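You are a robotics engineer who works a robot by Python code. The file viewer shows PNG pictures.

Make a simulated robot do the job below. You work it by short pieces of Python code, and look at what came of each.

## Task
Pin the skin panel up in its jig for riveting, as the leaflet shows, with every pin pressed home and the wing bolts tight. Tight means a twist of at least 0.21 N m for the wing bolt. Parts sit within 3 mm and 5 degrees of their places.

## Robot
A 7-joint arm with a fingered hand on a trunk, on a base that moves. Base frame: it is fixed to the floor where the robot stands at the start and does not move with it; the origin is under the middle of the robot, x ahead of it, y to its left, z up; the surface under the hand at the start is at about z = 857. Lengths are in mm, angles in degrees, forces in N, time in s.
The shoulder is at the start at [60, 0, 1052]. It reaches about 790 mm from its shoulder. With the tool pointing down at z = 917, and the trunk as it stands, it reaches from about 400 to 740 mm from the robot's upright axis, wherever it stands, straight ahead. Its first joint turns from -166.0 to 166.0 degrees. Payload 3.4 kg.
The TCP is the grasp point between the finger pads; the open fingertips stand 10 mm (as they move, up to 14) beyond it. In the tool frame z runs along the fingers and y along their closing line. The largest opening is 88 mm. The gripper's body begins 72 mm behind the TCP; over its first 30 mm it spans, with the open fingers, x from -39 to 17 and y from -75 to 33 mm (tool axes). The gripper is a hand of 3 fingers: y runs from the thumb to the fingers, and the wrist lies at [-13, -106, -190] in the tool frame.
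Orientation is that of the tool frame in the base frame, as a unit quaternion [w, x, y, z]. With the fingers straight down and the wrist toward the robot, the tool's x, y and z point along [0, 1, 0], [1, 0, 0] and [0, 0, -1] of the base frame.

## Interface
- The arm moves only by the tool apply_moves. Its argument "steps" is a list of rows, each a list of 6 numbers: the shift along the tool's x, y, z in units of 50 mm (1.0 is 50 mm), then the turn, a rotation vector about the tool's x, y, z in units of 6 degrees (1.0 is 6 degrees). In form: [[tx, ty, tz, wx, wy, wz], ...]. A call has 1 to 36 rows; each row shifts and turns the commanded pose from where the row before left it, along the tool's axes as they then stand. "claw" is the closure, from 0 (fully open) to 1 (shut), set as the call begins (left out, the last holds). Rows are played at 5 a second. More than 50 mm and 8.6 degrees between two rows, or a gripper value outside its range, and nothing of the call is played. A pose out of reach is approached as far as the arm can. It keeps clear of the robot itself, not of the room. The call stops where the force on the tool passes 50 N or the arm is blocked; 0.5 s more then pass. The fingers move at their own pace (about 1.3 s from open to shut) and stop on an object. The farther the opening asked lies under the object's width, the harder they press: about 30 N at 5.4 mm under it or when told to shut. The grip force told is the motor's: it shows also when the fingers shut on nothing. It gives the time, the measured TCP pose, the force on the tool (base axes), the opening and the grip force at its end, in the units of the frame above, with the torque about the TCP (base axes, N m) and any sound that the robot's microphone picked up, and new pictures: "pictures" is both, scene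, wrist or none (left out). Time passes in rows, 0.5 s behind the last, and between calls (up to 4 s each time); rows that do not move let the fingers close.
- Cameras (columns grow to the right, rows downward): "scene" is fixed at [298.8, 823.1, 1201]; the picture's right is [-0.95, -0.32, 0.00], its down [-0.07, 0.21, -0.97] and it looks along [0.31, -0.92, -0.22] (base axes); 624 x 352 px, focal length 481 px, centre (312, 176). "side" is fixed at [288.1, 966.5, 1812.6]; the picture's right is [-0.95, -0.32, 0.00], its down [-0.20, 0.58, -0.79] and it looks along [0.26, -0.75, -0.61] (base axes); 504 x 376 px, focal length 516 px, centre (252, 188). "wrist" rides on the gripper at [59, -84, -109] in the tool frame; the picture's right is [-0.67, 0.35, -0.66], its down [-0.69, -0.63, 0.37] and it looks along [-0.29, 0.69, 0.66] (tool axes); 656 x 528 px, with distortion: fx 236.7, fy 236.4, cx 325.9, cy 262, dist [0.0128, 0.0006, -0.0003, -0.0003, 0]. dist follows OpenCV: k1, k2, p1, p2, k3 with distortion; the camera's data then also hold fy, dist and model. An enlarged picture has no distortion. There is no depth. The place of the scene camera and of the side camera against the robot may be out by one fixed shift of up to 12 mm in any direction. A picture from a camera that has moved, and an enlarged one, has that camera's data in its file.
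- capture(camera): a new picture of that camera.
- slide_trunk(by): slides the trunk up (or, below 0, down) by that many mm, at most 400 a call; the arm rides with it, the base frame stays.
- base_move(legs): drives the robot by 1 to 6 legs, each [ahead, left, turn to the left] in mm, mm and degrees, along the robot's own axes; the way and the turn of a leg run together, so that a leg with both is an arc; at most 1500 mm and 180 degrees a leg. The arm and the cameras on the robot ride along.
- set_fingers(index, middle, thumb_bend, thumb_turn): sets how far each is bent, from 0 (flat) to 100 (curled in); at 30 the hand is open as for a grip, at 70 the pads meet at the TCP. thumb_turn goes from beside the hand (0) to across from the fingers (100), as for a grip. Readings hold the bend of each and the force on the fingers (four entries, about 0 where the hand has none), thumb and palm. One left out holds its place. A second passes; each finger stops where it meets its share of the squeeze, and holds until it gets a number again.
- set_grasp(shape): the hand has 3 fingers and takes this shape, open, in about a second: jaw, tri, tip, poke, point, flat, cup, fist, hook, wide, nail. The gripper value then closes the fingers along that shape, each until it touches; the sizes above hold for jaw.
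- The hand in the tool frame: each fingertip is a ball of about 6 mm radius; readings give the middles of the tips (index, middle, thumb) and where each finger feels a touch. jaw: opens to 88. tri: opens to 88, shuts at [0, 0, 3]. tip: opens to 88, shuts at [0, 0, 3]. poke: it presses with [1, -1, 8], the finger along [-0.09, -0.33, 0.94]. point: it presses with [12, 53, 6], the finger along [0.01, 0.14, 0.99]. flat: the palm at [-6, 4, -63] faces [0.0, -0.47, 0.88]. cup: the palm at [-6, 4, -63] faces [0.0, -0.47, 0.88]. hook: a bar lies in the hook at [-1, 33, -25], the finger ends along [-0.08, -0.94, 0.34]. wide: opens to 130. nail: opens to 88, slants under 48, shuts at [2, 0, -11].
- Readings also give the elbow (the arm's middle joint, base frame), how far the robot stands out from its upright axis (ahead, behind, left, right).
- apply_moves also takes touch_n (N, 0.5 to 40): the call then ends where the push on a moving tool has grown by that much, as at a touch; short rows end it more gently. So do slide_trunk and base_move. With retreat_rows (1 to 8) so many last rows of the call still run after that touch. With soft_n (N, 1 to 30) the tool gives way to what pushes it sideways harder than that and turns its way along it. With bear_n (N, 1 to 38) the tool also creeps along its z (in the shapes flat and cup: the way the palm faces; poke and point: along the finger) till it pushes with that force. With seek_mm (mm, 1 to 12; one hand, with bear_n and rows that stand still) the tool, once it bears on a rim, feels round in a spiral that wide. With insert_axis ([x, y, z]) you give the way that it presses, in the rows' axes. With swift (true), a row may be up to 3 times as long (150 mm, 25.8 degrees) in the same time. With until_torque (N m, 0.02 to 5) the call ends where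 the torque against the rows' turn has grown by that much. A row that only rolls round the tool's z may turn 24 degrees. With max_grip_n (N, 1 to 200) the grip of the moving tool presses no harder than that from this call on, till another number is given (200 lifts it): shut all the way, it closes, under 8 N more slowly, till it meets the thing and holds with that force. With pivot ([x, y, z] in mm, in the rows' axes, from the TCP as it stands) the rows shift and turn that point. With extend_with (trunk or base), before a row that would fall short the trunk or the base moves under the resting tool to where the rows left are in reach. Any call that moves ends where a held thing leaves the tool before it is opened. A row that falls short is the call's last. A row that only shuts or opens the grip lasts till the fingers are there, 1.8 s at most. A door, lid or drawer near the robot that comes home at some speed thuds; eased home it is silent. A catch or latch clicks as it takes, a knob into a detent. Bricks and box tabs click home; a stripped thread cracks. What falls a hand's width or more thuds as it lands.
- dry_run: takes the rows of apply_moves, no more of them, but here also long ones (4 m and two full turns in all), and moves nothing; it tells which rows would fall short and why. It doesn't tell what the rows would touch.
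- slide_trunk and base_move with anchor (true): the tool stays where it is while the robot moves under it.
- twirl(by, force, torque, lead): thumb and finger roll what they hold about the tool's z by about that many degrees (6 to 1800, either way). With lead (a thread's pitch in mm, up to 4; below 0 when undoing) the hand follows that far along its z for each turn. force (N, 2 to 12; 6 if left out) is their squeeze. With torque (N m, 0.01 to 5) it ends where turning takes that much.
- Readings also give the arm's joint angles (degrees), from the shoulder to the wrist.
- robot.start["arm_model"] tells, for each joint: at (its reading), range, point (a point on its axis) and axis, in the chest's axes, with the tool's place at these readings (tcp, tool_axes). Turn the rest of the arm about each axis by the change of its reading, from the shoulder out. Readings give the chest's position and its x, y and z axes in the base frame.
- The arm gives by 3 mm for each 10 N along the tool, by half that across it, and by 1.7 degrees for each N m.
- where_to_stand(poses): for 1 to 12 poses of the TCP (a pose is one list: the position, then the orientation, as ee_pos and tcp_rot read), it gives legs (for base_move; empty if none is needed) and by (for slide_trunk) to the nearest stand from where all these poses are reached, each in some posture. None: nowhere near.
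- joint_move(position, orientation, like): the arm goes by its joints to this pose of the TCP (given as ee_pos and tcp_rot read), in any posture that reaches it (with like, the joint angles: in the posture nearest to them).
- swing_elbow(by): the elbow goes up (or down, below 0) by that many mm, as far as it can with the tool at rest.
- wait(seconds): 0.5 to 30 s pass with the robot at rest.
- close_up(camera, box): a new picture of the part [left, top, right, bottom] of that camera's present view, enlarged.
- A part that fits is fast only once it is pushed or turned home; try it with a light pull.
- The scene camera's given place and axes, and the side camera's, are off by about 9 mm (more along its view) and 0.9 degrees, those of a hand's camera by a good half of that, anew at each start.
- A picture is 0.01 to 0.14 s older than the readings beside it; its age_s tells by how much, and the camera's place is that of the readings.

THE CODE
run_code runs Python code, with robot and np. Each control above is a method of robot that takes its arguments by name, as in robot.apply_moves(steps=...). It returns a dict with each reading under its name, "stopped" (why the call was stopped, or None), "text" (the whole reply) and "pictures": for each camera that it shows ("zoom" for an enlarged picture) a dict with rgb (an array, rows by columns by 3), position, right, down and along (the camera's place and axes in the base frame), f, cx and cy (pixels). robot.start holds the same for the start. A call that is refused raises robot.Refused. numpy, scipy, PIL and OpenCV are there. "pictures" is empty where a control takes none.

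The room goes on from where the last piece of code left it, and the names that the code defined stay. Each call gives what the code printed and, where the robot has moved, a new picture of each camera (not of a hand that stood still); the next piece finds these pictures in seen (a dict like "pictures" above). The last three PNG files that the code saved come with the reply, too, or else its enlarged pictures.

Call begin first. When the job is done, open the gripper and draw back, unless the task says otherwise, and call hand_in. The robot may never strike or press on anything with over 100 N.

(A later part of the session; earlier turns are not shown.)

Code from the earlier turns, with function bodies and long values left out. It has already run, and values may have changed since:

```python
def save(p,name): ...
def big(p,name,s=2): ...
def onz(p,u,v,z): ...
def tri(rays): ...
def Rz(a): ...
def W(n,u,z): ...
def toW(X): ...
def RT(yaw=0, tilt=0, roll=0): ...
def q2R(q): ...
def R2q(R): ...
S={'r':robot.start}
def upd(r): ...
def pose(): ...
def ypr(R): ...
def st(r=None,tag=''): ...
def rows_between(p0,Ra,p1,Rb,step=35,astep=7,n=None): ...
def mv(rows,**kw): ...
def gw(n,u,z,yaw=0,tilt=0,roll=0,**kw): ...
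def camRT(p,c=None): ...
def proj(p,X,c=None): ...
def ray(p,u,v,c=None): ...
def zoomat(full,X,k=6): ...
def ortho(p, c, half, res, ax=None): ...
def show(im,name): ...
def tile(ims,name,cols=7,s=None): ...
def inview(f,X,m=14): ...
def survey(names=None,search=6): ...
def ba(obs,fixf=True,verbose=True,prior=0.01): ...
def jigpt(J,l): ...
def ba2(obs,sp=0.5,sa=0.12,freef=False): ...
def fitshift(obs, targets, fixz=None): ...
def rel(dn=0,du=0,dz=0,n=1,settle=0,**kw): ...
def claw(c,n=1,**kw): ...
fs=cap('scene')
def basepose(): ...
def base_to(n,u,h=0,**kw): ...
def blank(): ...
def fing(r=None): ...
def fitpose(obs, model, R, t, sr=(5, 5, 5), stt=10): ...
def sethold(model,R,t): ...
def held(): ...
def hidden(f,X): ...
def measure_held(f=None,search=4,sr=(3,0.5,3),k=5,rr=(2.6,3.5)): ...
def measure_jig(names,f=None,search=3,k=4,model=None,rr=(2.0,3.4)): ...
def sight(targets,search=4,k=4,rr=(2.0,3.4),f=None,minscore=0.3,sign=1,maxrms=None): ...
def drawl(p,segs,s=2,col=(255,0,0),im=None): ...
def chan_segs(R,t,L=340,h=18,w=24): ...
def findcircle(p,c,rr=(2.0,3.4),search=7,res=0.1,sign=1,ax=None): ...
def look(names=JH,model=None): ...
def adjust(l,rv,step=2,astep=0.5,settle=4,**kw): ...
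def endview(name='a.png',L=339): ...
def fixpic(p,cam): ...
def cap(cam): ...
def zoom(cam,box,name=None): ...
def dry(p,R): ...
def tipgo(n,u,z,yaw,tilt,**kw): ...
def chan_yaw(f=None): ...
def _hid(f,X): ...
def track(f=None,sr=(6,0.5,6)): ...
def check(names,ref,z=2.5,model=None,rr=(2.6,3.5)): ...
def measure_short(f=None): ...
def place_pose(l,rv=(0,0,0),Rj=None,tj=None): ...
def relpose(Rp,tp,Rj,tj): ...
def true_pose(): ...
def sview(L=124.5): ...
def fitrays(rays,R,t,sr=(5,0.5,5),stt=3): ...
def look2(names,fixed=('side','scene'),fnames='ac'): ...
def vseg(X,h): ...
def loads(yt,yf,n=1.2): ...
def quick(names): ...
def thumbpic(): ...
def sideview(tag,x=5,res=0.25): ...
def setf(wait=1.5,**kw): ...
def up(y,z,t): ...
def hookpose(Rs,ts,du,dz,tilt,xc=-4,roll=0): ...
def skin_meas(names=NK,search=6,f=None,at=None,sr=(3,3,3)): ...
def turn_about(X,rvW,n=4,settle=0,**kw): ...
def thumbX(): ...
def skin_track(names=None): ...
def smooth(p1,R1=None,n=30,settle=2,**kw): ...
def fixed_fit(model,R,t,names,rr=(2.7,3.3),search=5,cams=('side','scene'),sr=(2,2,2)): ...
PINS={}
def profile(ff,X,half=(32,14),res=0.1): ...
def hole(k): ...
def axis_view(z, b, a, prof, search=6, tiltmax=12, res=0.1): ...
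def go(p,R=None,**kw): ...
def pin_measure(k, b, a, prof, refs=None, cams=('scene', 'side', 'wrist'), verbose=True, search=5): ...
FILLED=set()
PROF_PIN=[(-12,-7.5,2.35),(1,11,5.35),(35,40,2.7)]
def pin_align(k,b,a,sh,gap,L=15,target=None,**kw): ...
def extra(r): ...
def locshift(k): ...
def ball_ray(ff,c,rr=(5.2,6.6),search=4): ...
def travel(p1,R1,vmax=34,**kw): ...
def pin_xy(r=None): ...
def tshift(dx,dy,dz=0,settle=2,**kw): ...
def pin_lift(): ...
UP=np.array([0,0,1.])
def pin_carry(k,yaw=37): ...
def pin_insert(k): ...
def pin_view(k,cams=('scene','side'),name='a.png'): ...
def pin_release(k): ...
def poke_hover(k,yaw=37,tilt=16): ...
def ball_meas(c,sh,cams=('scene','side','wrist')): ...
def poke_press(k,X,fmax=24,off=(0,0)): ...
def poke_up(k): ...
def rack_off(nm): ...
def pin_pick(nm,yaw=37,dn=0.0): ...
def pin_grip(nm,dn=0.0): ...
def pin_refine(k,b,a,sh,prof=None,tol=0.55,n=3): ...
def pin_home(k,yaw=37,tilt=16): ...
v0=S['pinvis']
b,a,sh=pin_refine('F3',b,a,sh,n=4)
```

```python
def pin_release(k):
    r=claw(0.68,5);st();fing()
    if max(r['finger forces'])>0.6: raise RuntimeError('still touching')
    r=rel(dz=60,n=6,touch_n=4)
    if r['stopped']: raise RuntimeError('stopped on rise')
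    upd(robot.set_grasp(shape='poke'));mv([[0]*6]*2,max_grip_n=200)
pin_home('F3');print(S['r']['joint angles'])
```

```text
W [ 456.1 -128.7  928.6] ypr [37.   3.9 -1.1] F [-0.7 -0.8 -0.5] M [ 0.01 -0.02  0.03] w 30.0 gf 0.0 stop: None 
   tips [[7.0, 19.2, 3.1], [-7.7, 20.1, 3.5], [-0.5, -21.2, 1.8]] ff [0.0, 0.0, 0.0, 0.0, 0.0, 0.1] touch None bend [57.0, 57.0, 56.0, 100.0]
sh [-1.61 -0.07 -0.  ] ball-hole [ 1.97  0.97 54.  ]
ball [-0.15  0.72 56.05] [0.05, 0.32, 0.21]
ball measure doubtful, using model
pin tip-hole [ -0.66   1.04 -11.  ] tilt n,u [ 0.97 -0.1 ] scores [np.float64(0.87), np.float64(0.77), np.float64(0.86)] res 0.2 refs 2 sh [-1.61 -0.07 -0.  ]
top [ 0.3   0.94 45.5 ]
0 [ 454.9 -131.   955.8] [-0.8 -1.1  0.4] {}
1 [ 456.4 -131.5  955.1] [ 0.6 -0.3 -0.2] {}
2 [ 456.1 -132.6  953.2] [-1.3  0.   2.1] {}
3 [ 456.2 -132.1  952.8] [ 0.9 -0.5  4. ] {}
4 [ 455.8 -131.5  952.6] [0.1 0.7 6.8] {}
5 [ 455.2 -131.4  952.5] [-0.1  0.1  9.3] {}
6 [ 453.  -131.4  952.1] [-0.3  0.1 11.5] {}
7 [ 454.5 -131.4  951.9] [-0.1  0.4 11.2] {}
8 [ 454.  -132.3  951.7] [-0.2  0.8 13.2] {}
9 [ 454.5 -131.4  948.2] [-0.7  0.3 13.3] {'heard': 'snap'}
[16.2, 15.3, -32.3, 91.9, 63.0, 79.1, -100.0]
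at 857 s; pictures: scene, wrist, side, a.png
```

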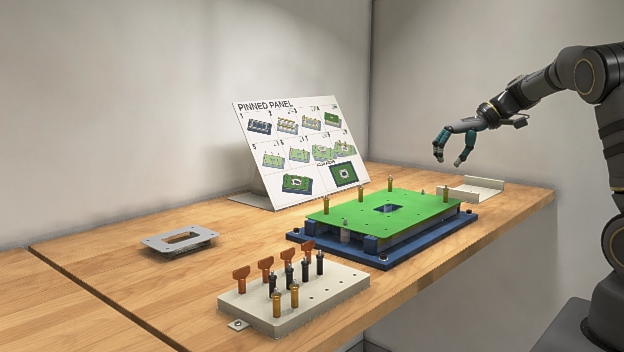

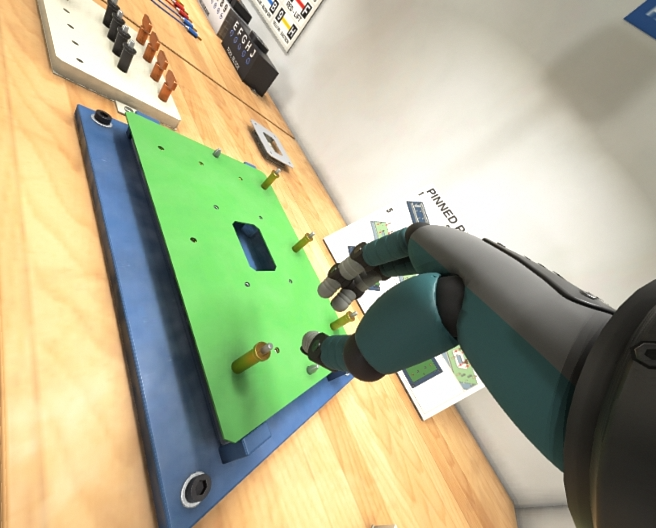

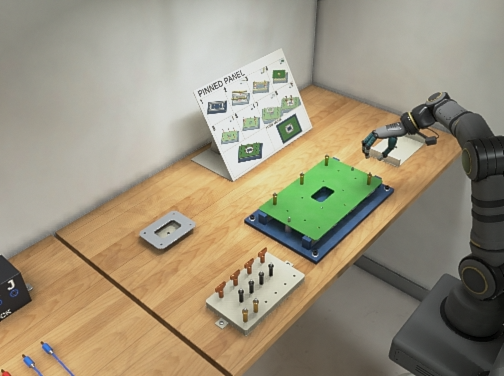

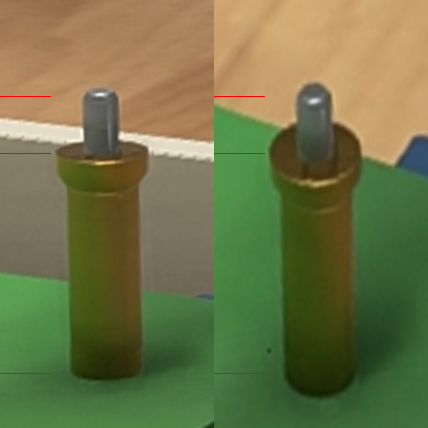

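```python
def pin_home(k,yaw=37,tilt=16):
    pin_release(k)
    c,sh=poke_hover(k,yaw,tilt);X,rs=ball_meas(c,sh);print('ball',toW(X-hole(k)),rs)
    if max(rs)>0.7 or np.linalg.norm(X-c)>4: print('ball measure doubtful, using model');X=c
    b,a,_=pin_measure(k,hole(k)+[0,0,4],UP,[(1,25,5.35),(35,40,2.7)],search=2.5)
    top=b+a*41.5/a[2];o=toW(top-hole(k));print('top',o)
    if np.hypot(o[0],o[1])>3.5: raise RuntimeError('pin leans')
    ok=poke_press(k,X,off=(0.6*o[0]-0.2,0.6*o[1]))
    if not ok: pin_view(k);raise RuntimeError('no snap')
    FILLED.add(k);poke_up(k);return pin_view(k)
def pin_insert(k):
    z0=pose()[0][2]
    r=mv([[float(x) for x in pose()[1].T@np.array([0,0,-1.5])/50]+[0,0,0]]*8,touch_n=3)
    z1=pose()[0][2];print('first',round(z0-z1,1),bool(r['stopped']))
    if r['stopped'] and z0-z1<4.5: raise RuntimeError('early touch')
    d=(20-(z0-z1))/8
    r=mv([[float(x) for x in pose()[1].T@np.array([0,0,-d])/50]+[0,0,0]]*8,touch_n=8)
    print('sunk',round(z0-pose()[0][2],1),bool(r['stopped']),toW(r['ft_force']),r['finger forces'],extra(r).get('heard'))
pin_pick('g4');pin_lift()
b,a,sh=pin_carry('F2');v0=S['pinvis'];print(S['r']['joint angles'])
b,a,sh=pin_refine('F2',b,a,sh,n=3,tol=0.8);pin_insert('F2');tile([v0,S['pinvis'],pin_view('F2',name=None)],'a.png')
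```

```text
W [414.3 419.5 895.6] ypr [37.1  0.3  0. ] F [ 0.8  0.2 -1. ] M [-0.01 -0.05  0.03] w 26.2 gf 0.0 stop: None 
cam: pin in tool [-0.3   1.92] score 0.76
   tips [[6.9, 7.9, 2.6], [-7.6, 4.4, 3.0], [1.2, -9.1, 2.1]] ff [3.5, 3.5, 0.0, 0.0, 6.1, 0.0] touch [[4.4, 3.8, 2.5], [-4.0, 2.7, 3.8], [1.1, -5.3, 2.0]] bend [69.0, 70.0, 67.0, 100.0]
touch: pin in tool [0.62 0.02] 0.01 w 4.5
 W [416.6 421.2 918.6] ypr [37.1  0.3  0. ] F [-0.7 -0.1  0. ] M [-0.02  0.04 -0.01] w 4.5 gf 7.0 stop: None 
 W [417.  422.8 990.4] ypr [37.1  0.3  0. ] F [ 0.6 -0.2 -0.7] M [0.01 0.   0.  ] w 5.0 gf 7.7 stop: None 
   tips [[6.6, 7.4, 3.0], [-7.6, 4.4, 3.0], [1.1, -8.6, 1.1]] ff [3.3, 3.7, 0.0, 0.0, 5.7, 0.0] touch [[5.0, 3.6, 3.1], [-4.3, 3.6, 2.9], [0.1, -5.5, 2.7]] bend [70.0, 70.0, 67.0, 100.0]
 W [456.6  -1.2 948.7] ypr [36.5 -0.1 -0.1] F [0.1 0.1 0.4] M [ 0.02 -0.   -0.05] w 3.5 gf 6.9 stop: None 
   tips [[6.7, 8.3, 2.6], [-8.7, 3.9, 2.6], [1.1, -8.6, 1.1]] ff [5.2, 4.6, 0.1, 0.1, 6.0, 0.0] touch [[5.0, 4.5, 2.9], [-3.9, 3.1, 3.9], [0.7, -4.9, 1.9]] bend [69.0, 70.0, 67.0, 100.0]
pin tip-hole [-1.94  2.4   8.51] tilt n,u [3.08 0.  ] scores [np.float64(0.88), np.float64(0.7), np.float64(0.64)] res 0.1 refs 4 sh [-0.38  1.6  -0.59]
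[-3.5, 3.0, -23.7, 107.0, 39.4, 54.8, -75.5]
pin tip-hole [-0.04 -0.23  3.  ] tilt n,u [ 0.03 -0.17] scores [np.float64(0.87), np.float64(0.71), np.float64(0.63)] res 0.0 refs 4 sh [-0.63  0.61 -0.24]
first 9.3 True
sunk 15.9 True [-0.84  0.74  1.3 ] [8.0, 6.0, 0.0, 0.0, 8.4, 0.0] None
at 890 s; pictures: scene, wrist, side, a.png
```

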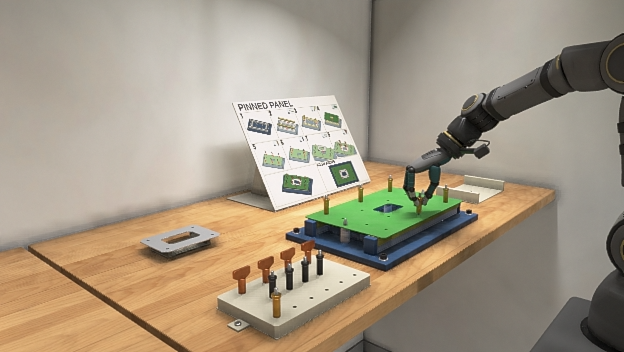

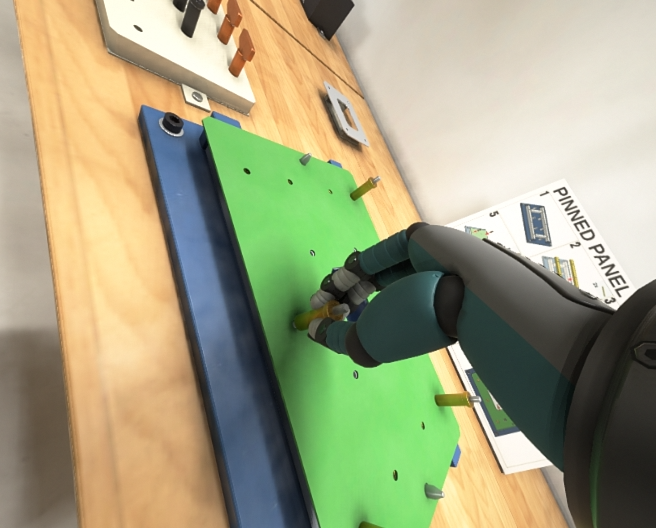

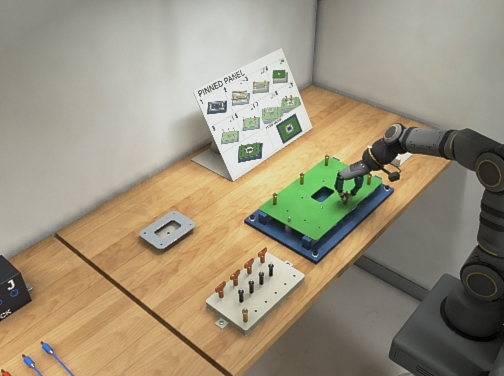

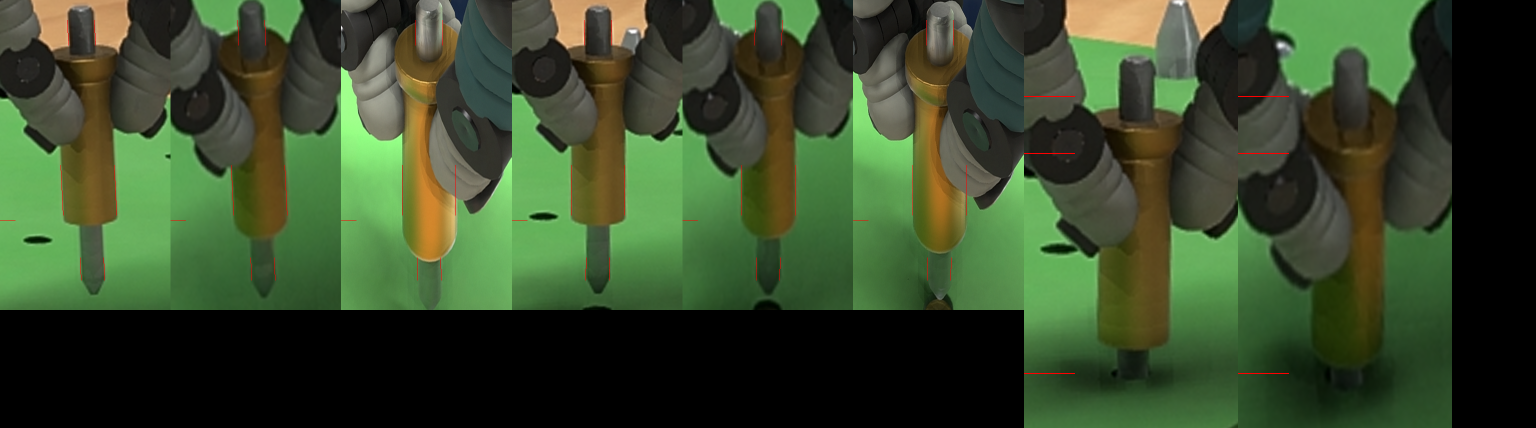

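```python
vA=pin_home('F2');print(S['r']['joint angles'])
pin_pick('g5');pin_lift()
b,a,sh=pin_carry('F1');v0=S['pinvis'];print(S['r']['joint angles'])
b,a,sh=pin_refine('F1',b,a,sh,n=3,tol=0.8);pin_insert('F1');tile([vA,S['pinvis'],pin_view('F1',name=None)],'a.png')
```

```text
W [455.9  -6.4 927.3] ypr [36.6  2.6 -1.7] F [-0.   0.3  0.5] M [-0.02  0.04  0.02] w 28.9 gf 0.1 stop: None 
   tips [[7.0, 20.2, 3.1], [-7.0, 20.0, 3.1], [0.8, -20.6, 2.2]] ff [0.0, 0.1, 0.0, 0.0, 0.0, 0.0] touch None bend [57.0, 57.0, 56.0, 100.0]
sh [-0.92  0.06  1.04] ball-hole [ 0.59 -0.1  55.95]
ball [ 1.4   0.9  56.17] [0.26, 0.38, 0.41]
pin tip-hole [ -0.11  -0.03 -11.  ] tilt n,u [-0.25 -1.12] scores [np.float64(0.86), np.float64(0.81), np.float64(0.86)] res 0.0 refs 3 sh [-0.92  0.06  1.05]
top [-0.35 -1.13 45.5 ]
0 [458.   -7.3 955.1] [-0.1  0.7  0.7] {}
1 [458.2  -7.6 953.7] [-0.7 -0.5  1.5] {}
2 [455.5  -8.2 952.4] [-0.2 -0.4  4.4] {}
3 [455.3  -8.6 952. ] [-0.4  0.4  6.9] {}
4 [455.8  -8.1 952.4] [-0.3 -0.   9.1] {}
5 [455.8  -6.7 951.9] [-0.2  0.1 10.3] {}
6 [456.6  -7.8 951.2] [-1.  -0.3 11.9] {}
7 [456.4  -7.4 948.7] [0.1 0.8 9.8] {}
8 [457.6  -6.6 948.1] [-0.4  0.4  9.5] {'heard': 'snap'}
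9 [457.3  -6.9 947.8] [ 0.   0.2 12.9] {}
10 [457.4  -7.4 946.5] [ 0.3  1.3 16. ] {}
[0.5, -2.6, -26.5, 111.0, 56.5, 58.3, -90.1]
 W [417.9 455.8 895.7] ypr [37.2  0.   0.3] F [ 0.3 -0.4 -0.3] M [0.02 0.01 0.01] w 26.3 gf 0.1 stop: None 
cam: pin in tool [ 1.9  -1.01] score 0.74
   tips [[6.9, 5.8, 3.1], [-6.3, 7.7, 2.8], [0.8, -8.8, 1.8]] ff [3.0, 5.7, 0.1, 0.0, 6.7, 0.0] touch [[4.6, 3.5, 3.5], [-5.0, 4.6, 3.8], [-0.1, -3.8, 2.2]] bend [70.0, 69.0, 67.0, 100.0]
touch: pin in tool [-0.47  1.6 ] 0.08 w 4.1
 W [414.8 456.7 918.8] ypr [37.2  0.   0.3] F [ 1.  -0.9  0.3] M [0.03 0.01 0.04] w 4.1 gf 6.9 stop: None 
 W [415.7 456.4 988. ] ypr [37.2  0.   0.3] F [ 0.6 -0.5 -0.2] M [0.01 0.   0.  ] w 4.1 gf 7.2 stop: None 
   tips [[6.9, 5.5, 2.9], [-6.3, 7.7, 2.8], [0.2, -9.2, 2.2]] ff [2.5, 6.0, 0.0, 0.1, 6.8, 0.1] touch [[3.3, 3.8, 3.6], [-4.5, 4.7, 3.4], [-0.6, -4.6, 1.6]] bend [70.0, 68.0, 68.0, 100.0]
 W [456.6 119.4 947.5] ypr [36.8 -0.  -0.2] F [ 0.2 -0.  -0.9] M [ 0.03 -0.03 -0.02] w 1.6 gf 7.6 stop: None 
   tips [[8.1, 5.3, 2.8], [-7.3, 8.4, 2.4], [-0.1, -9.2, 2.3]] ff [2.3, 7.5, 0.0, 0.0, 6.8, 0.0] touch [[3.7, 2.5, 2.6], [-4.9, 5.0, 4.9], [0.1, -4.2, 3.5]] bend [70.0, 68.0, 69.0, 100.0]
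pin tip-hole [-0.38 -0.14  7.31] tilt n,u [ 1.5  -2.86] scores [np.float64(0.8), np.float64(0.65), np.float64(0.57)] res 0.3 refs 3 sh [-0.04  0.13 -1.31]
[-7.4, -1.7, -6.5, 112.2, 31.3, 42.4, -54.4]
pin tip-hole [-0.02 -2.19  3.02] tilt n,u [1.08 2.82] scores [np.float64(0.7), np.float64(0.51), np.float64(0.61)] res 0.5 refs 3 sh [-0.67 -0.1  -0.58]
pin tip-hole [0.55 0.32 3.  ] tilt n,u [ 0.21 -0.29] scores [np.float64(0.81), np.float64(0.61), np.float64(0.61)] res 0.5 refs 3 sh [ 0.48 -0.08 -0.96]
first 10.1 True
sunk 15.0 False [-0.61  0.18  7.6 ] [3.8, 10.1, 0.0, 0.1, 10.2, 0.1] None
at 944 s; pictures: scene, wrist, side, a.png
```

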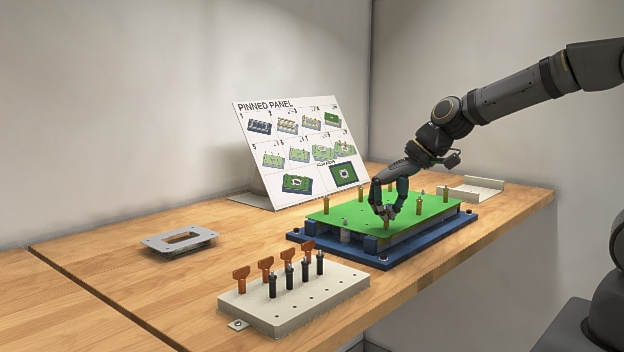

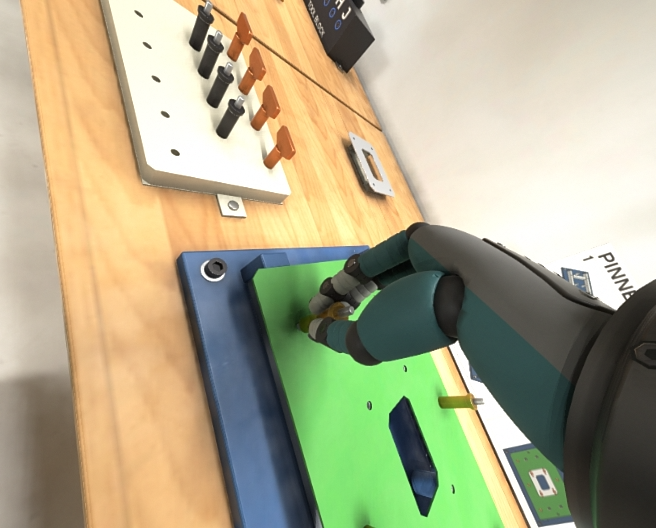

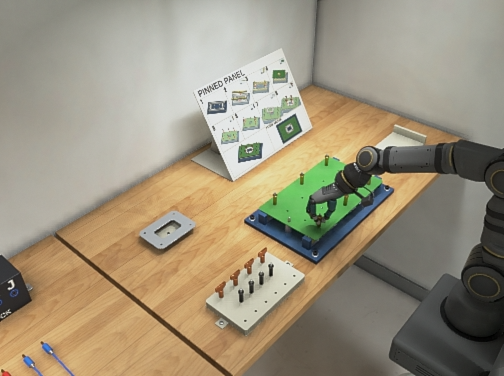

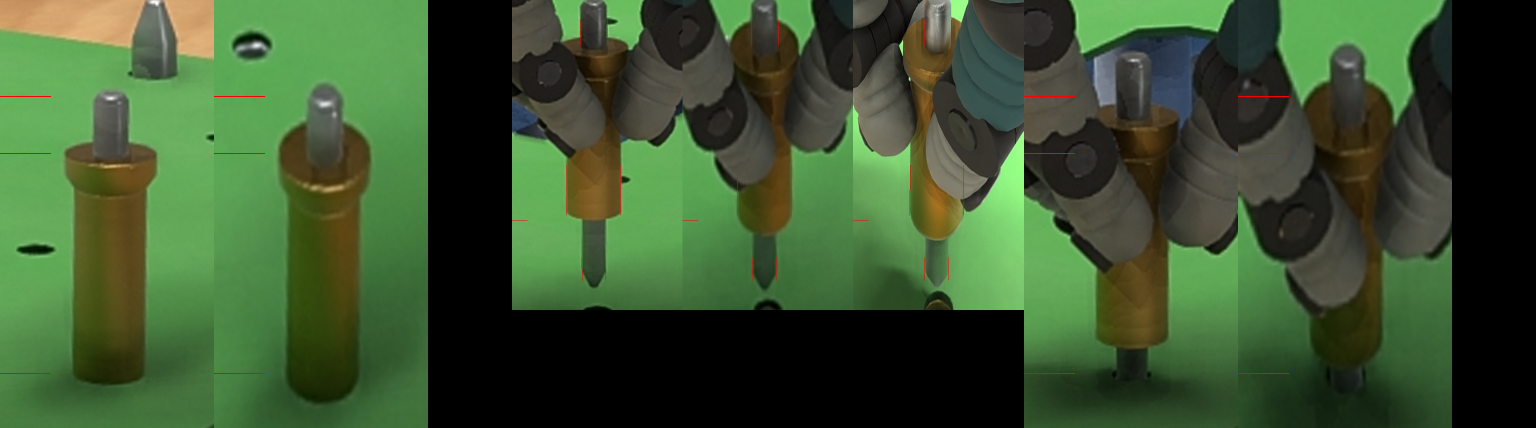

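```python
rel(dz=2.5);st()
vA=pin_home('F1');print(S['r']['joint angles'])
z=zoomat(fs,PINS['k1'],5);z2=zoomat(fs,W(820,-130,980),2.6)
tile([vA,z['rgb'],z2['rgb']],'a.png',cols=3)
```

```text
W [454.8 121.8 928.3] ypr [36.8  2.1 -1.6] F [0.5 1.3 4.3] M [ 0.01 -0.02  0.01] w 2.8 gf 9.9 stop: None 
 W [455.  121.6 928.1] ypr [36.8  2.  -1.5] F [0.1 0.9 0.4] M [0.01 0.03 0.01] w 26.6 gf 0.0 stop: None 
   tips [[8.4, 19.5, 3.8], [-8.0, 20.8, 4.0], [0.0, -21.0, 1.9]] ff [0.0, 0.0, 0.0, 0.1, 0.1, 0.0] touch None bend [57.0, 57.0, 59.0, 100.0]
sh [-1.61  0.46 -0.  ] ball-hole [ 1.3  -0.82 55.7 ]
ball [ 1.54 -0.27 56.35] [0.16, 0.08, 0.19]
pin tip-hole [  0.29  -0.48 -11.  ] tilt n,u [-0.07 -0.58] scores [np.float64(0.78), np.float64(0.83), np.float64(0.86)] res 0.2 refs 1 sh [-1.61  0.47  0.  ]
top [ 0.23 -1.05 45.5 ]
0 [456.2 119.7 954.7] [ 0.4 -0.  -1. ] {}
1 [457.5 119.4 953.7] [-0.2  0.4  2.7] {}
2 [456.2 119.  952. ] [ 0.7 -0.4  5.1] {}
3 [457.9 119.7 951.7] [ 0.2 -0.1  9.1] {}
4 [457.9 119.2 951.2] [ 0.  -0.6 10.3] {}
5 [456.1 118.1 951.9] [ 0.1 -1.1  9.9] {}
6 [457.6 119.7 951. ] [-0.7  0.4 12.5] {}
7 [456.2 119.1 947. ] [0.5 1.4 9.4] {'heard': 'snap'}
8 [457.3 118.8 946.9] [ 0.1  1.1 11.2] {}
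9 [457.2 118.6 946.7] [ 0.8  1.1 12.6] {}
10 [457.3 118.6 946.6] [-0.4 -0.1 15.9] {}
[-8.4, -9.9, -12.1, 118.7, 52.0, 39.3, -73.6]
at 967 s; pictures: scene, wrist, side, a.png
```

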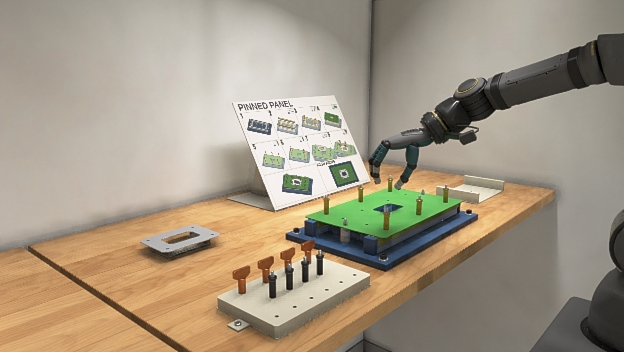

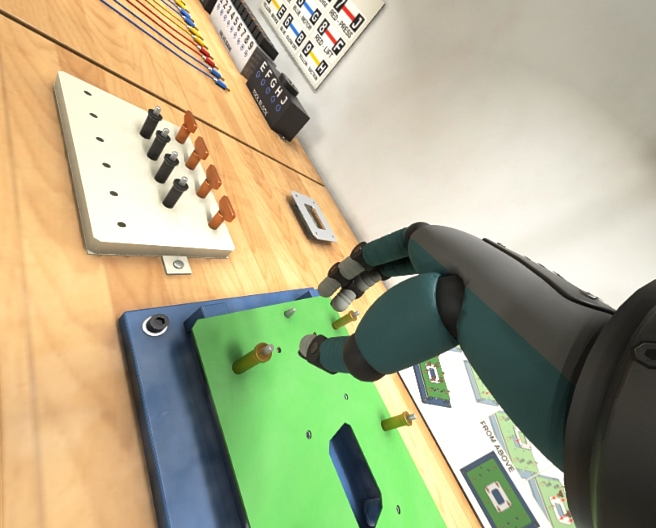

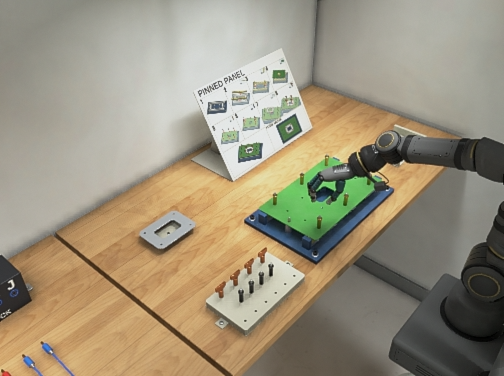

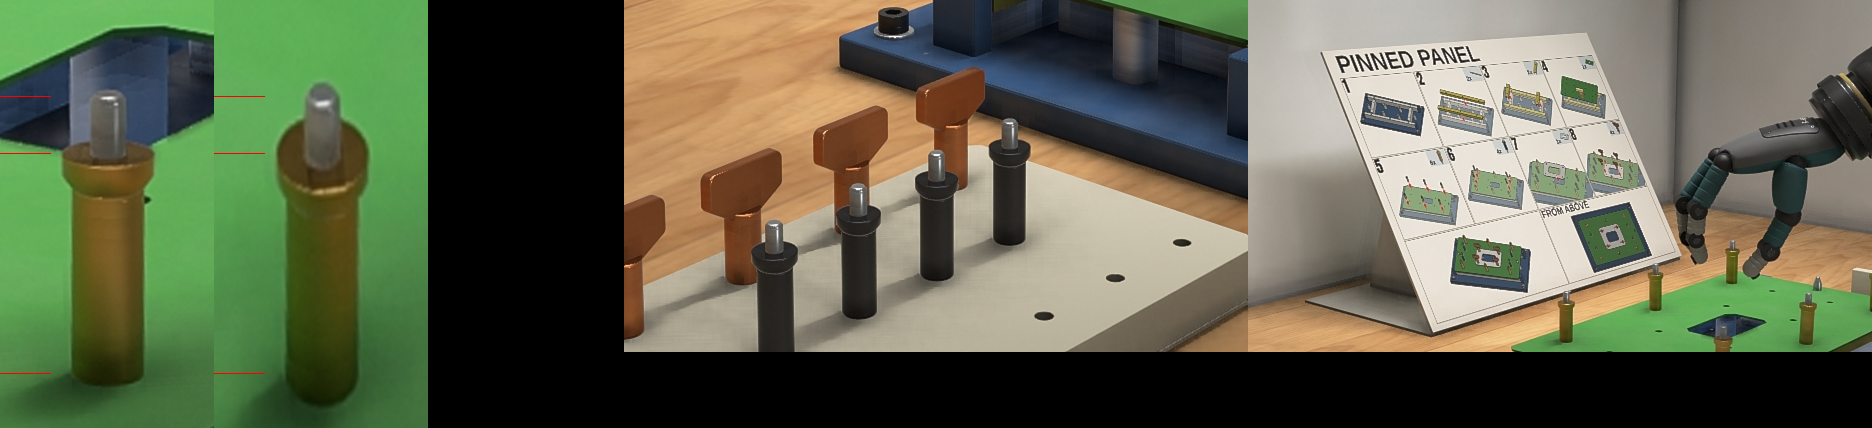

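```python
pin_pick('k0');pin_lift()
b,a,sh=pin_carry('sR2');v0=S['pinvis'];print(S['r']['joint angles'])
show(v0,'a.png')
```

```text
W [459.3 312.2 893.8] ypr [37.1  0.   0.2] F [ 0.1 -0.4  0.1] M [ 0.01 -0.01 -0.03] w 26.3 gf 0.0 stop: None 
cam: pin in tool [-0.92  1.45] score 0.81
   tips [[8.2, 9.2, 3.7], [-7.8, 4.8, 1.9], [0.0, -7.3, 1.9]] ff [6.1, 4.0, 0.1, 0.1, 5.5, 0.0] touch [[5.6, 6.0, 3.3], [-4.6, 4.1, 2.9], [1.6, -2.2, 2.1]] bend [67.0, 71.0, 68.0, 100.0]
touch: pin in tool [0.84 3.21] 0.17 w 4.0
 W [463.7 311.8 917.5] ypr [37.1  0.   0.2] F [ 0.3 -0.2 -0.4] M [-0.02  0.01  0.03] w 3.9 gf 7.5 stop: None 
 W [460.6 312.2 988.6] ypr [37.1  0.   0.2] F [ 0.6 -0.2 -0.7] M [0.02 0.01 0.  ] w 2.7 gf 7.2 stop: None 
   tips [[8.1, 9.3, 3.1], [-7.8, 4.9, 3.1], [0.6, -7.2, 3.1]] ff [7.1, 4.8, 0.1, 0.1, 5.5, 0.0] touch [[6.5, 5.3, 3.4], [-2.5, 3.9, 3.2], [1.3, -3.8, 2.5]] bend [67.0, 70.0, 68.0, 100.0]
 W [ 558.6 -129.3  949.8] ypr [37.2  0.2  0.1] F [-0.1 -1.4 -0.1] M [ 0.    0.   -0.01] w 1.8 gf 6.8 stop: None 
   tips [[8.3, 9.6, 3.0], [-7.8, 4.9, 3.1], [0.5, -7.0, 2.8]] ff [6.8, 4.3, 0.0, 0.0, 5.5, 0.0] touch [[6.1, 6.2, 3.6], [-4.1, 4.0, 3.1], [0.7, -2.8, 3.0]] bend [67.0, 70.0, 69.0, 100.0]
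pin tip-hole [-2.17  1.43  9.61] tilt n,u [1.92 2.28] scores [np.float64(0.79), np.float64(0.67), np.float64(0.56)] res 0.5 refs 3 sh [-0.79 -0.16 -0.63]
[25.7, 37.5, -6.5, 58.9, 40.1, 72.4, -76.3]
at 990 s; pictures: scene, wrist, side, a.png
```

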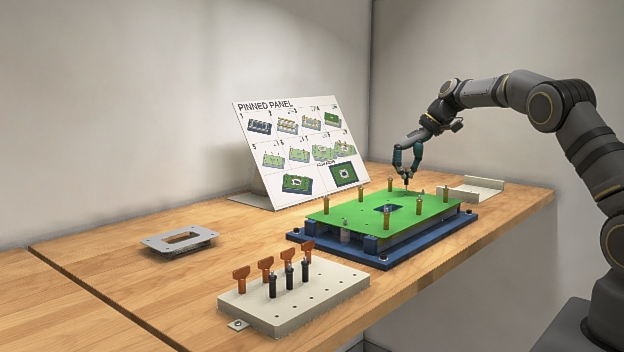

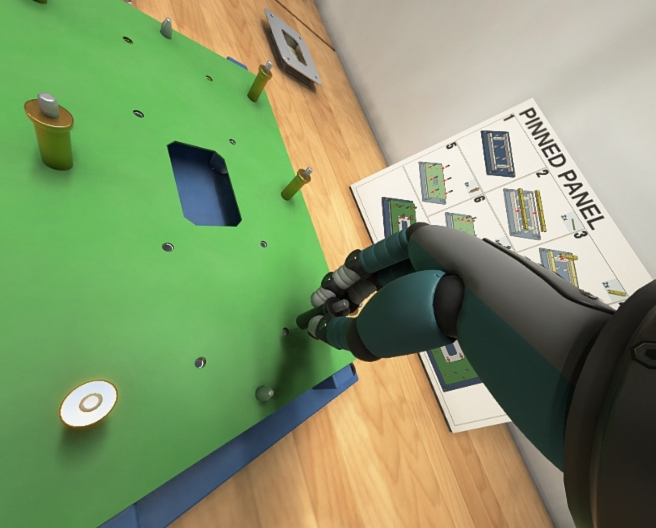

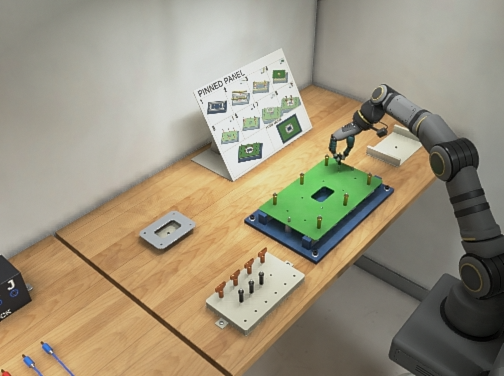

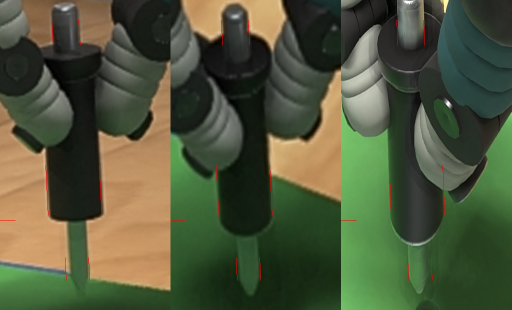

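```python
PROF_BRASS=list(PROF_PIN);PROF_PIN=[(-11.5,-3,2.0),(1,11,5.35),(35,40,2.7)]
b,a,sh=pin_refine('sR2',b,a,sh,n=3,tol=0.7);pin_insert('sR2');tile([S['pinvis'],pin_view('sR2',name=None)],'a.png')
```

```text
pin tip-hole [-0.81 -0.52  3.  ] tilt n,u [ 0.86 -0.19] scores [np.float64(0.79), np.float64(0.67), np.float64(0.66)] res 0.4 refs 3 sh [-0.55  0.03 -0.19]
pin tip-hole [-0.19  0.18  3.  ] tilt n,u [ 0.9  -0.07] scores [np.float64(0.8), np.float64(0.67), np.float64(0.7)] res 0.5 refs 3 sh [ 0.19  0.54 -1.33]
first 8.4 True
sunk 13.7 True [ 0.76 -0.55  1.8 ] [10.1, 7.0, 0.0, 0.0, 7.9, 0.1] None
at 996 s; pictures: scene, wrist, side, a.png
```

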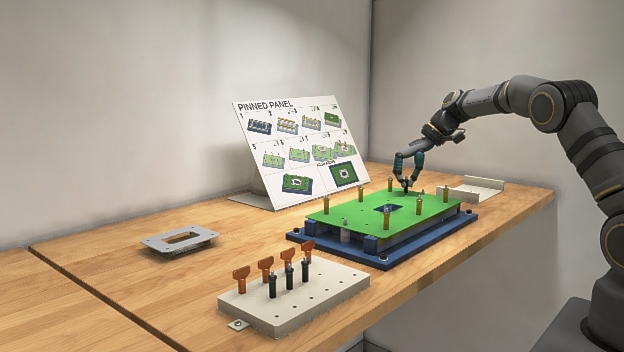

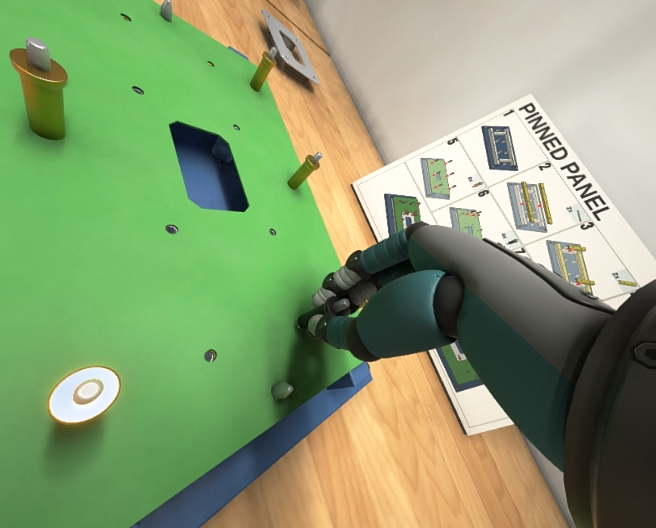

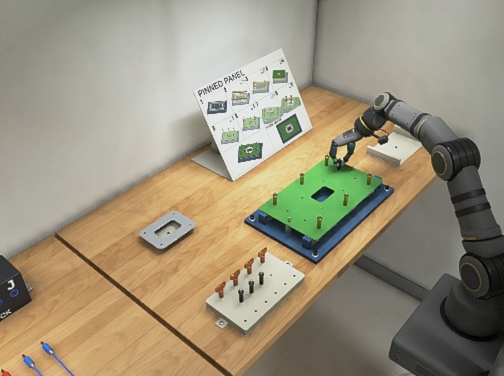

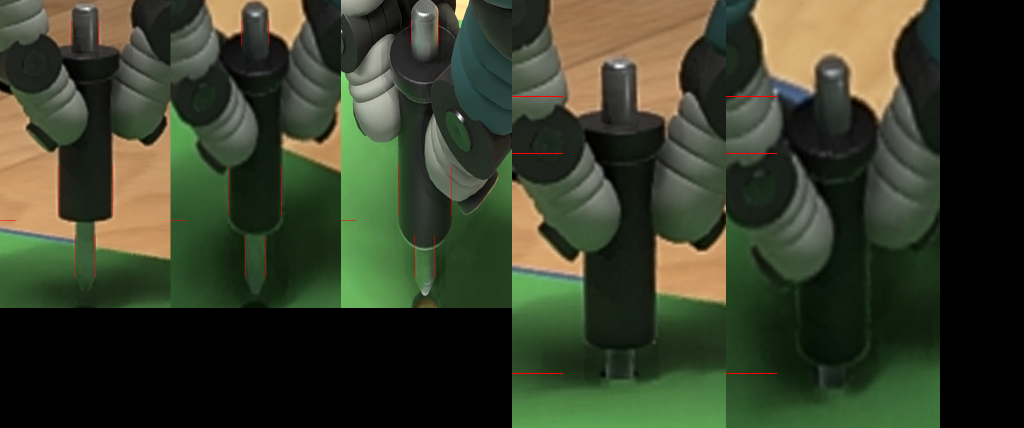

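```python
vA=pin_home('sR2');print(S['r']['joint angles'])
pin_pick('k1',dn=1.0);pin_lift()
b,a,sh=pin_carry('sR1');v0=S['pinvis'];print(S['r']['joint angles'])
b,a,sh=pin_refine('sR1',b,a,sh,n=3,tol=0.7);pin_insert('sR1');tile([vA,S['pinvis'],pin_view('sR1',name=None)],'a.png')
```

```text
W [ 560.1 -130.7  927.9] ypr [37.2  2.8  0.5] F [-0.   0.3  0. ] M [-0.02  0.02 -0.01] w 29.3 gf 0.1 stop: None 
   tips [[7.0, 19.9, 3.7], [-8.1, 20.6, 2.8], [-0.8, -20.3, 2.8]] ff [0.1, 0.0, 0.0, 0.1, 0.1, 0.1] touch None bend [57.0, 57.0, 57.0, 100.0]
sh [-0.04  0.56 -2.68] ball-hole [ 0.22  1.59 57.67]
ball [-0.75  1.31 57.78] [0.34, 0.35, 0.48]
pin tip-hole [ -0.11  -0.08 -10.99] tilt n,u [-0.4  1.5] scores [np.float64(0.89), np.float64(0.8), np.float64(0.91)] res 1.1 refs 3 sh [-0.04  0.56 -2.68]
top [-0.51  1.4  45.5 ]
0 [ 563.2 -131.3  953.2] [-0.1  0.2  0.5] {}
1 [ 563.2 -129.1  952.8] [-0.6 -0.8  2.8] {}
2 [ 562.9 -129.   952.5] [0.  1.  4.5] {}
3 [ 563.4 -129.2  952.3] [-0.1  0.4  5.6] {}
4 [ 562.7 -130.1  952.3] [-0.9  0.2  9.1] {}
5 [ 563.  -130.4  952. ] [0.3 0.4 9.8] {}
6 [ 562.  -128.8  951.2] [-0.4 -0.8 12.3] {}
7 [ 562.1 -128.9  950.9] [ 1.1  0.2 13.1] {}
8 [ 561.5 -130.2  947.8] [-1.3 -0.1  9.6] {'heard': 'snap'}
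9 [ 561.  -130.2  947.4] [ 0.   0.  11.9] {}
10 [ 561.  -129.8  947.2] [ 0.5 -0.1 16.4] {}
[34.7, 33.6, 0.3, 63.5, 53.0, 71.0, -84.3]
 W [461.  349.7 896.4] ypr [36.9  0.   0.2] F [0.8 0.1 0.4] M [-0.04  0.01  0.02] w 26.6 gf 0.2 stop: None 
cam: pin in tool [-2.15 -0.41] score 0.78
   tips [[7.0, 4.9, 3.5], [-6.8, 8.2, 2.9], [0.9, -9.7, 2.1]] ff [2.7, 5.0, 0.0, 0.1, 6.0, 0.0] touch [[3.3, 4.0, 3.1], [-3.9, 5.4, 2.9], [1.3, -5.3, 2.1]] bend [70.0, 68.0, 68.0, 100.0]
touch: pin in tool [-0.77  0.33] 0.65 w 3.4
 W [462.8 347.4 918.4] ypr [37.3 -0.3 -0. ] F [-0.  -0.4  0.4] M [0.02 0.01 0.01] w 3.4 gf 7.5 stop: None 
 W [462.2 348.3 988.5] ypr [37.2 -0.4 -0. ] F [ 0.7 -0.5 -0.2] M [-0.   -0.02  0.03] w 2.3 gf 7.2 stop: None 
   tips [[6.2, 4.9, 4.2], [-8.2, 7.5, 2.6], [0.9, -9.7, 2.1]] ff [2.3, 4.5, 0.1, 0.1, 6.2, 0.1] touch [[3.1, 4.1, 2.1], [-5.6, 4.7, 2.5], [0.1, -3.9, 3.7]] bend [69.0, 69.0, 68.0, 100.0]
 W [ 502.5 -130.8  946.6] ypr [36.9  0.2  0.1] F [-0.6  0.1  0.3] M [ 0.02  0.02 -0.02] w 2.4 gf 9.6 stop: None 
   tips [[7.2, 4.0, 3.0], [-8.2, 7.5, 2.6], [0.3, -8.1, 2.2]] ff [3.7, 7.7, 0.1, 0.0, 8.3, 0.1] touch [[3.9, 2.4, 1.5], [-5.1, 4.2, 2.7], [-0.5, -4.0, 1.4]] bend [71.0, 69.0, 68.0, 100.0]
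pin tip-hole [-0.4  -1.3   6.45] tilt n,u [ 5.29 -1.1 ] scores [np.float64(0.72), np.float64(0.6), np.float64(0.62)] res 0.9 refs 4 sh [-0.05 -0.77 -1.7 ]
[22.8, 24.9, -14.0, 79.2, 44.3, 69.7, -85.3]
pin tip-hole [-0.22 -0.66  3.  ] tilt n,u [-0.45  1.32] scores [np.float64(0.72), np.float64(0.67), np.float64(0.73)] res 0.3 refs 4 sh [-1.28 -1.61 -1.43]
first 9.5 True
sunk 15.5 True [ 1.02 -0.12  1.  ] [6.2, 10.0, 0.0, 0.0, 8.9, 0.1] None
at 1052 s; pictures: scene, wrist, side, a.png
```

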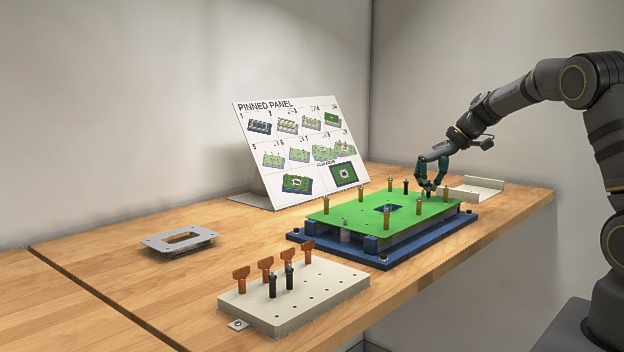

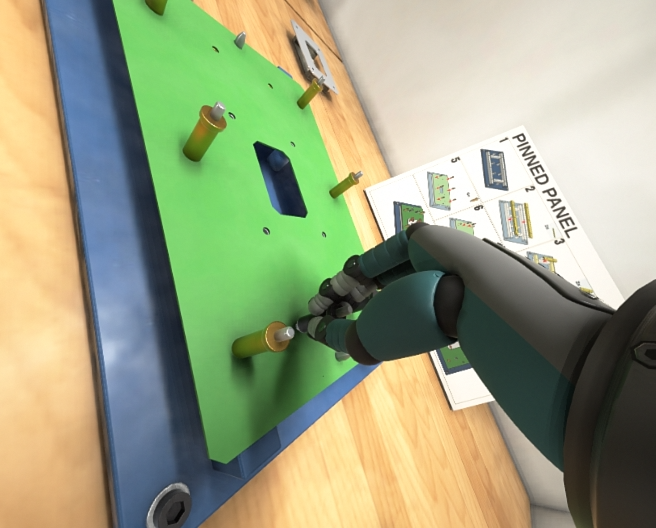

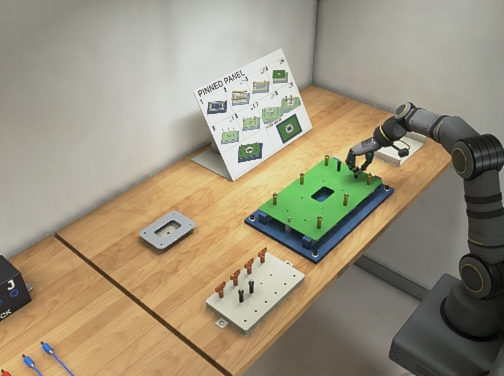

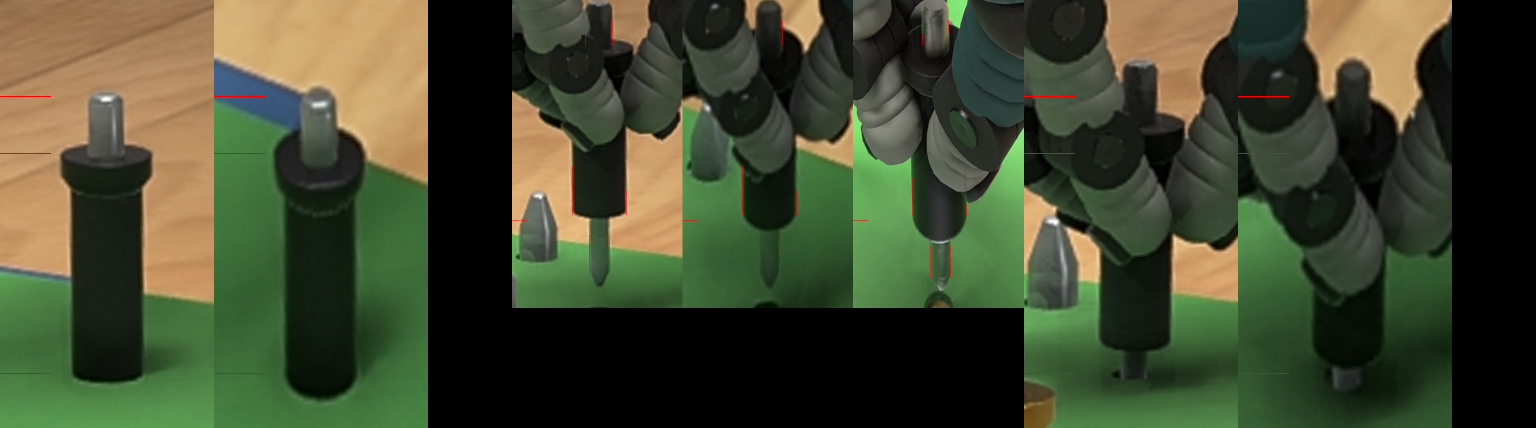

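```python
vA=pin_home('sR1');print(S['r']['joint angles'])
pin_pick('k2',dn=1.0);pin_lift()
b,a,sh=pin_carry('sL2');v0=S['pinvis'];print(S['r']['joint angles'])
b,a,sh=pin_refine('sL2',b,a,sh,n=3,tol=0.7);pin_insert('sL2');tile([vA,S['pinvis'],pin_view('sL2',name=None)],'a.png')
```

```text
W [ 498.2 -128.5  928.6] ypr [37.1  3.5 -4.2] F [ 0.1  0.  -0.8] M [ 0.04 -0.01  0.01] w 29.2 gf 0.1 stop: None 
   tips [[7.1, 19.6, 2.7], [-6.7, 20.1, 2.9], [-0.3, -21.2, 2.1]] ff [0.1, 0.0, 0.0, 0.1, 0.0, 0.1] touch None bend [57.0, 57.0, 57.0, 100.0]
sh [-0.51  0.81 -1.81] ball-hole [ 1.7   0.56 56.5 ]
ball [ 2.63  1.22 56.55] [0.13, 0.23, 0.1]
pin tip-hole [ -0.13  -0.   -11.  ] tilt n,u [-0.59  0.33] scores [np.float64(0.87), np.float64(0.79), np.float64(0.9)] res 0.8 refs 3 sh [-0.51  0.8  -1.8 ]
top [-0.72  0.32 45.5 ]
0 [ 500.3 -129.2  953. ] [-0.  -1.   0.7] {}
1 [ 501.1 -130.2  953.3] [-0.3 -0.1  3. ] {}
2 [ 500.8 -130.3  952.9] [ 0.8 -0.9  3.6] {}
3 [ 500.  -131.4  953.1] [ 0.1 -0.2  6. ] {}
4 [ 499.8 -132.   952.8] [0.4 0.4 9. ] {}
5 [ 499.5 -131.3  952.7] [-0.7  0.5  9.9] {}
6 [ 499.  -130.6  951.4] [-0.4 -0.2 11.4] {}
7 [ 499.6 -129.6  948.2] [ 0.2 -0.  10. ] {'heard': 'snap'}
8 [ 499.5 -130.2  946.1] [-0.1  0.4  9.1] {}
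9 [ 499.6 -130.3  945.9] [ 0.7  0.1 11.7] {}
10 [ 499.9 -129.6  946.3] [ 0.6  0.4 14.4] {}
[30.8, 20.6, -10.8, 82.9, 58.8, 73.3, -94.0]
 W [460.6 383.4 894.4] ypr [36.5  0.4  0.2] F [ 0.6 -0.1  0. ] M [-0.    0.01  0.02] w 25.8 gf 0.1 stop: None 
cam: pin in tool [-0.08  1.69] score 0.79
   tips [[8.0, 6.9, 3.5], [-8.3, 5.5, 4.3], [1.3, -9.1, 1.6]] ff [3.4, 3.9, 0.0, 0.1, 6.2, 0.0] touch [[4.9, 4.7, 2.8], [-4.7, 4.5, 5.3], [0.6, -5.5, 2.2]] bend [69.0, 70.0, 67.0, 100.0]
touch: pin in tool [0.21 0.8 ] 0.96 w 4.3
 W [461.4 383.7 918.8] ypr [36.5  0.4  0.2] F [-0.2 -0.1  0.4] M [0.01 0.01 0.03] w 4.3 gf 7.5 stop: None 
 W [461.7 383.3 990.4] ypr [36.5  0.4  0.2] F [-0.7  0.3 -0.7] M [-0.01 -0.    0.04] w 4.3 gf 7.3 stop: None 
   tips [[8.0, 6.9, 3.5], [-6.3, 6.2, 2.9], [1.3, -9.1, 1.6]] ff [3.6, 3.6, 0.1, 0.1, 6.1, 0.0] touch [[4.8, 3.6, 3.0], [-3.3, 2.9, 3.2], [0.9, -3.4, 1.8]] bend [69.0, 70.0, 67.0, 100.0]
 W [561.4 119.6 948.1] ypr [37.2 -0.1  0.2] F [0.5 0.1 0.4] M [ 0.    0.   -0.01] w 2.7 gf 7.7 stop: None 
   tips [[6.1, 6.9, 2.9], [-7.3, 5.5, 3.3], [1.3, -8.5, 3.1]] ff [4.9, 4.7, 0.0, 0.0, 6.0, 0.1] touch [[5.0, 3.2, 2.9], [-4.2, 2.4, 3.5], [1.2, -5.3, 2.8]] bend [69.0, 70.0, 68.0, 100.0]
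pin tip-hole [-1.16 -1.94  7.9 ] tilt n,u [1.67 0.93] scores [np.float64(0.83), np.float64(0.7), np.float64(0.66)] res 0.1 refs 3 sh [-0.72  0.86 -0.9 ]
[7.7, 21.7, 10.4, 83.1, 23.6, 47.2, -47.9]
pin tip-hole [-0.49  0.81  3.  ] tilt n,u [ 1.12 -0.35] scores [np.float64(0.86), np.float64(0.72), np.float64(0.67)] res 0.1 refs 3 sh [-0.38  0.54 -0.85]
pin tip-hole [ 0.01 -0.83  3.  ] tilt n,u [ 1.04 -0.4 ] scores [np.float64(0.87), np.float64(0.73), np.float64(0.66)] res 0.2 refs 3 sh [-1.21 -0.24 -1.37]
pin tip-hole [-0.14  1.19  3.  ] tilt n,u [ 1.04 -0.29] scores [np.float64(0.86), np.float64(0.73), np.float64(0.67)] res 0.3 refs 3 sh [-0.27  1.07 -0.31]
Traceback (most recent call last):
  File "code136", line 4, in <module>
    b,a,sh=pin_refine('sL2',b,a,sh,n=3,tol=0.7);pin_insert('sL2');tile([vA,S['pinvis'],pin_view('sL2',name=None)],'a.png')
           ~~~~~~~~~~^^^^^^^^^^^^^^^^^^^^^^^^^^
  File "code125", line 10, in pin_refine
    if np.hypot(d[0],d[1])>1.1: raise RuntimeError('not aligned')
                                ^^^^^^^^^^^^^^^^^^^^^^^^^^^^^^^^^
RuntimeError: not aligned
at 1100 s; pictures: scene, wrist, side, a.png
```

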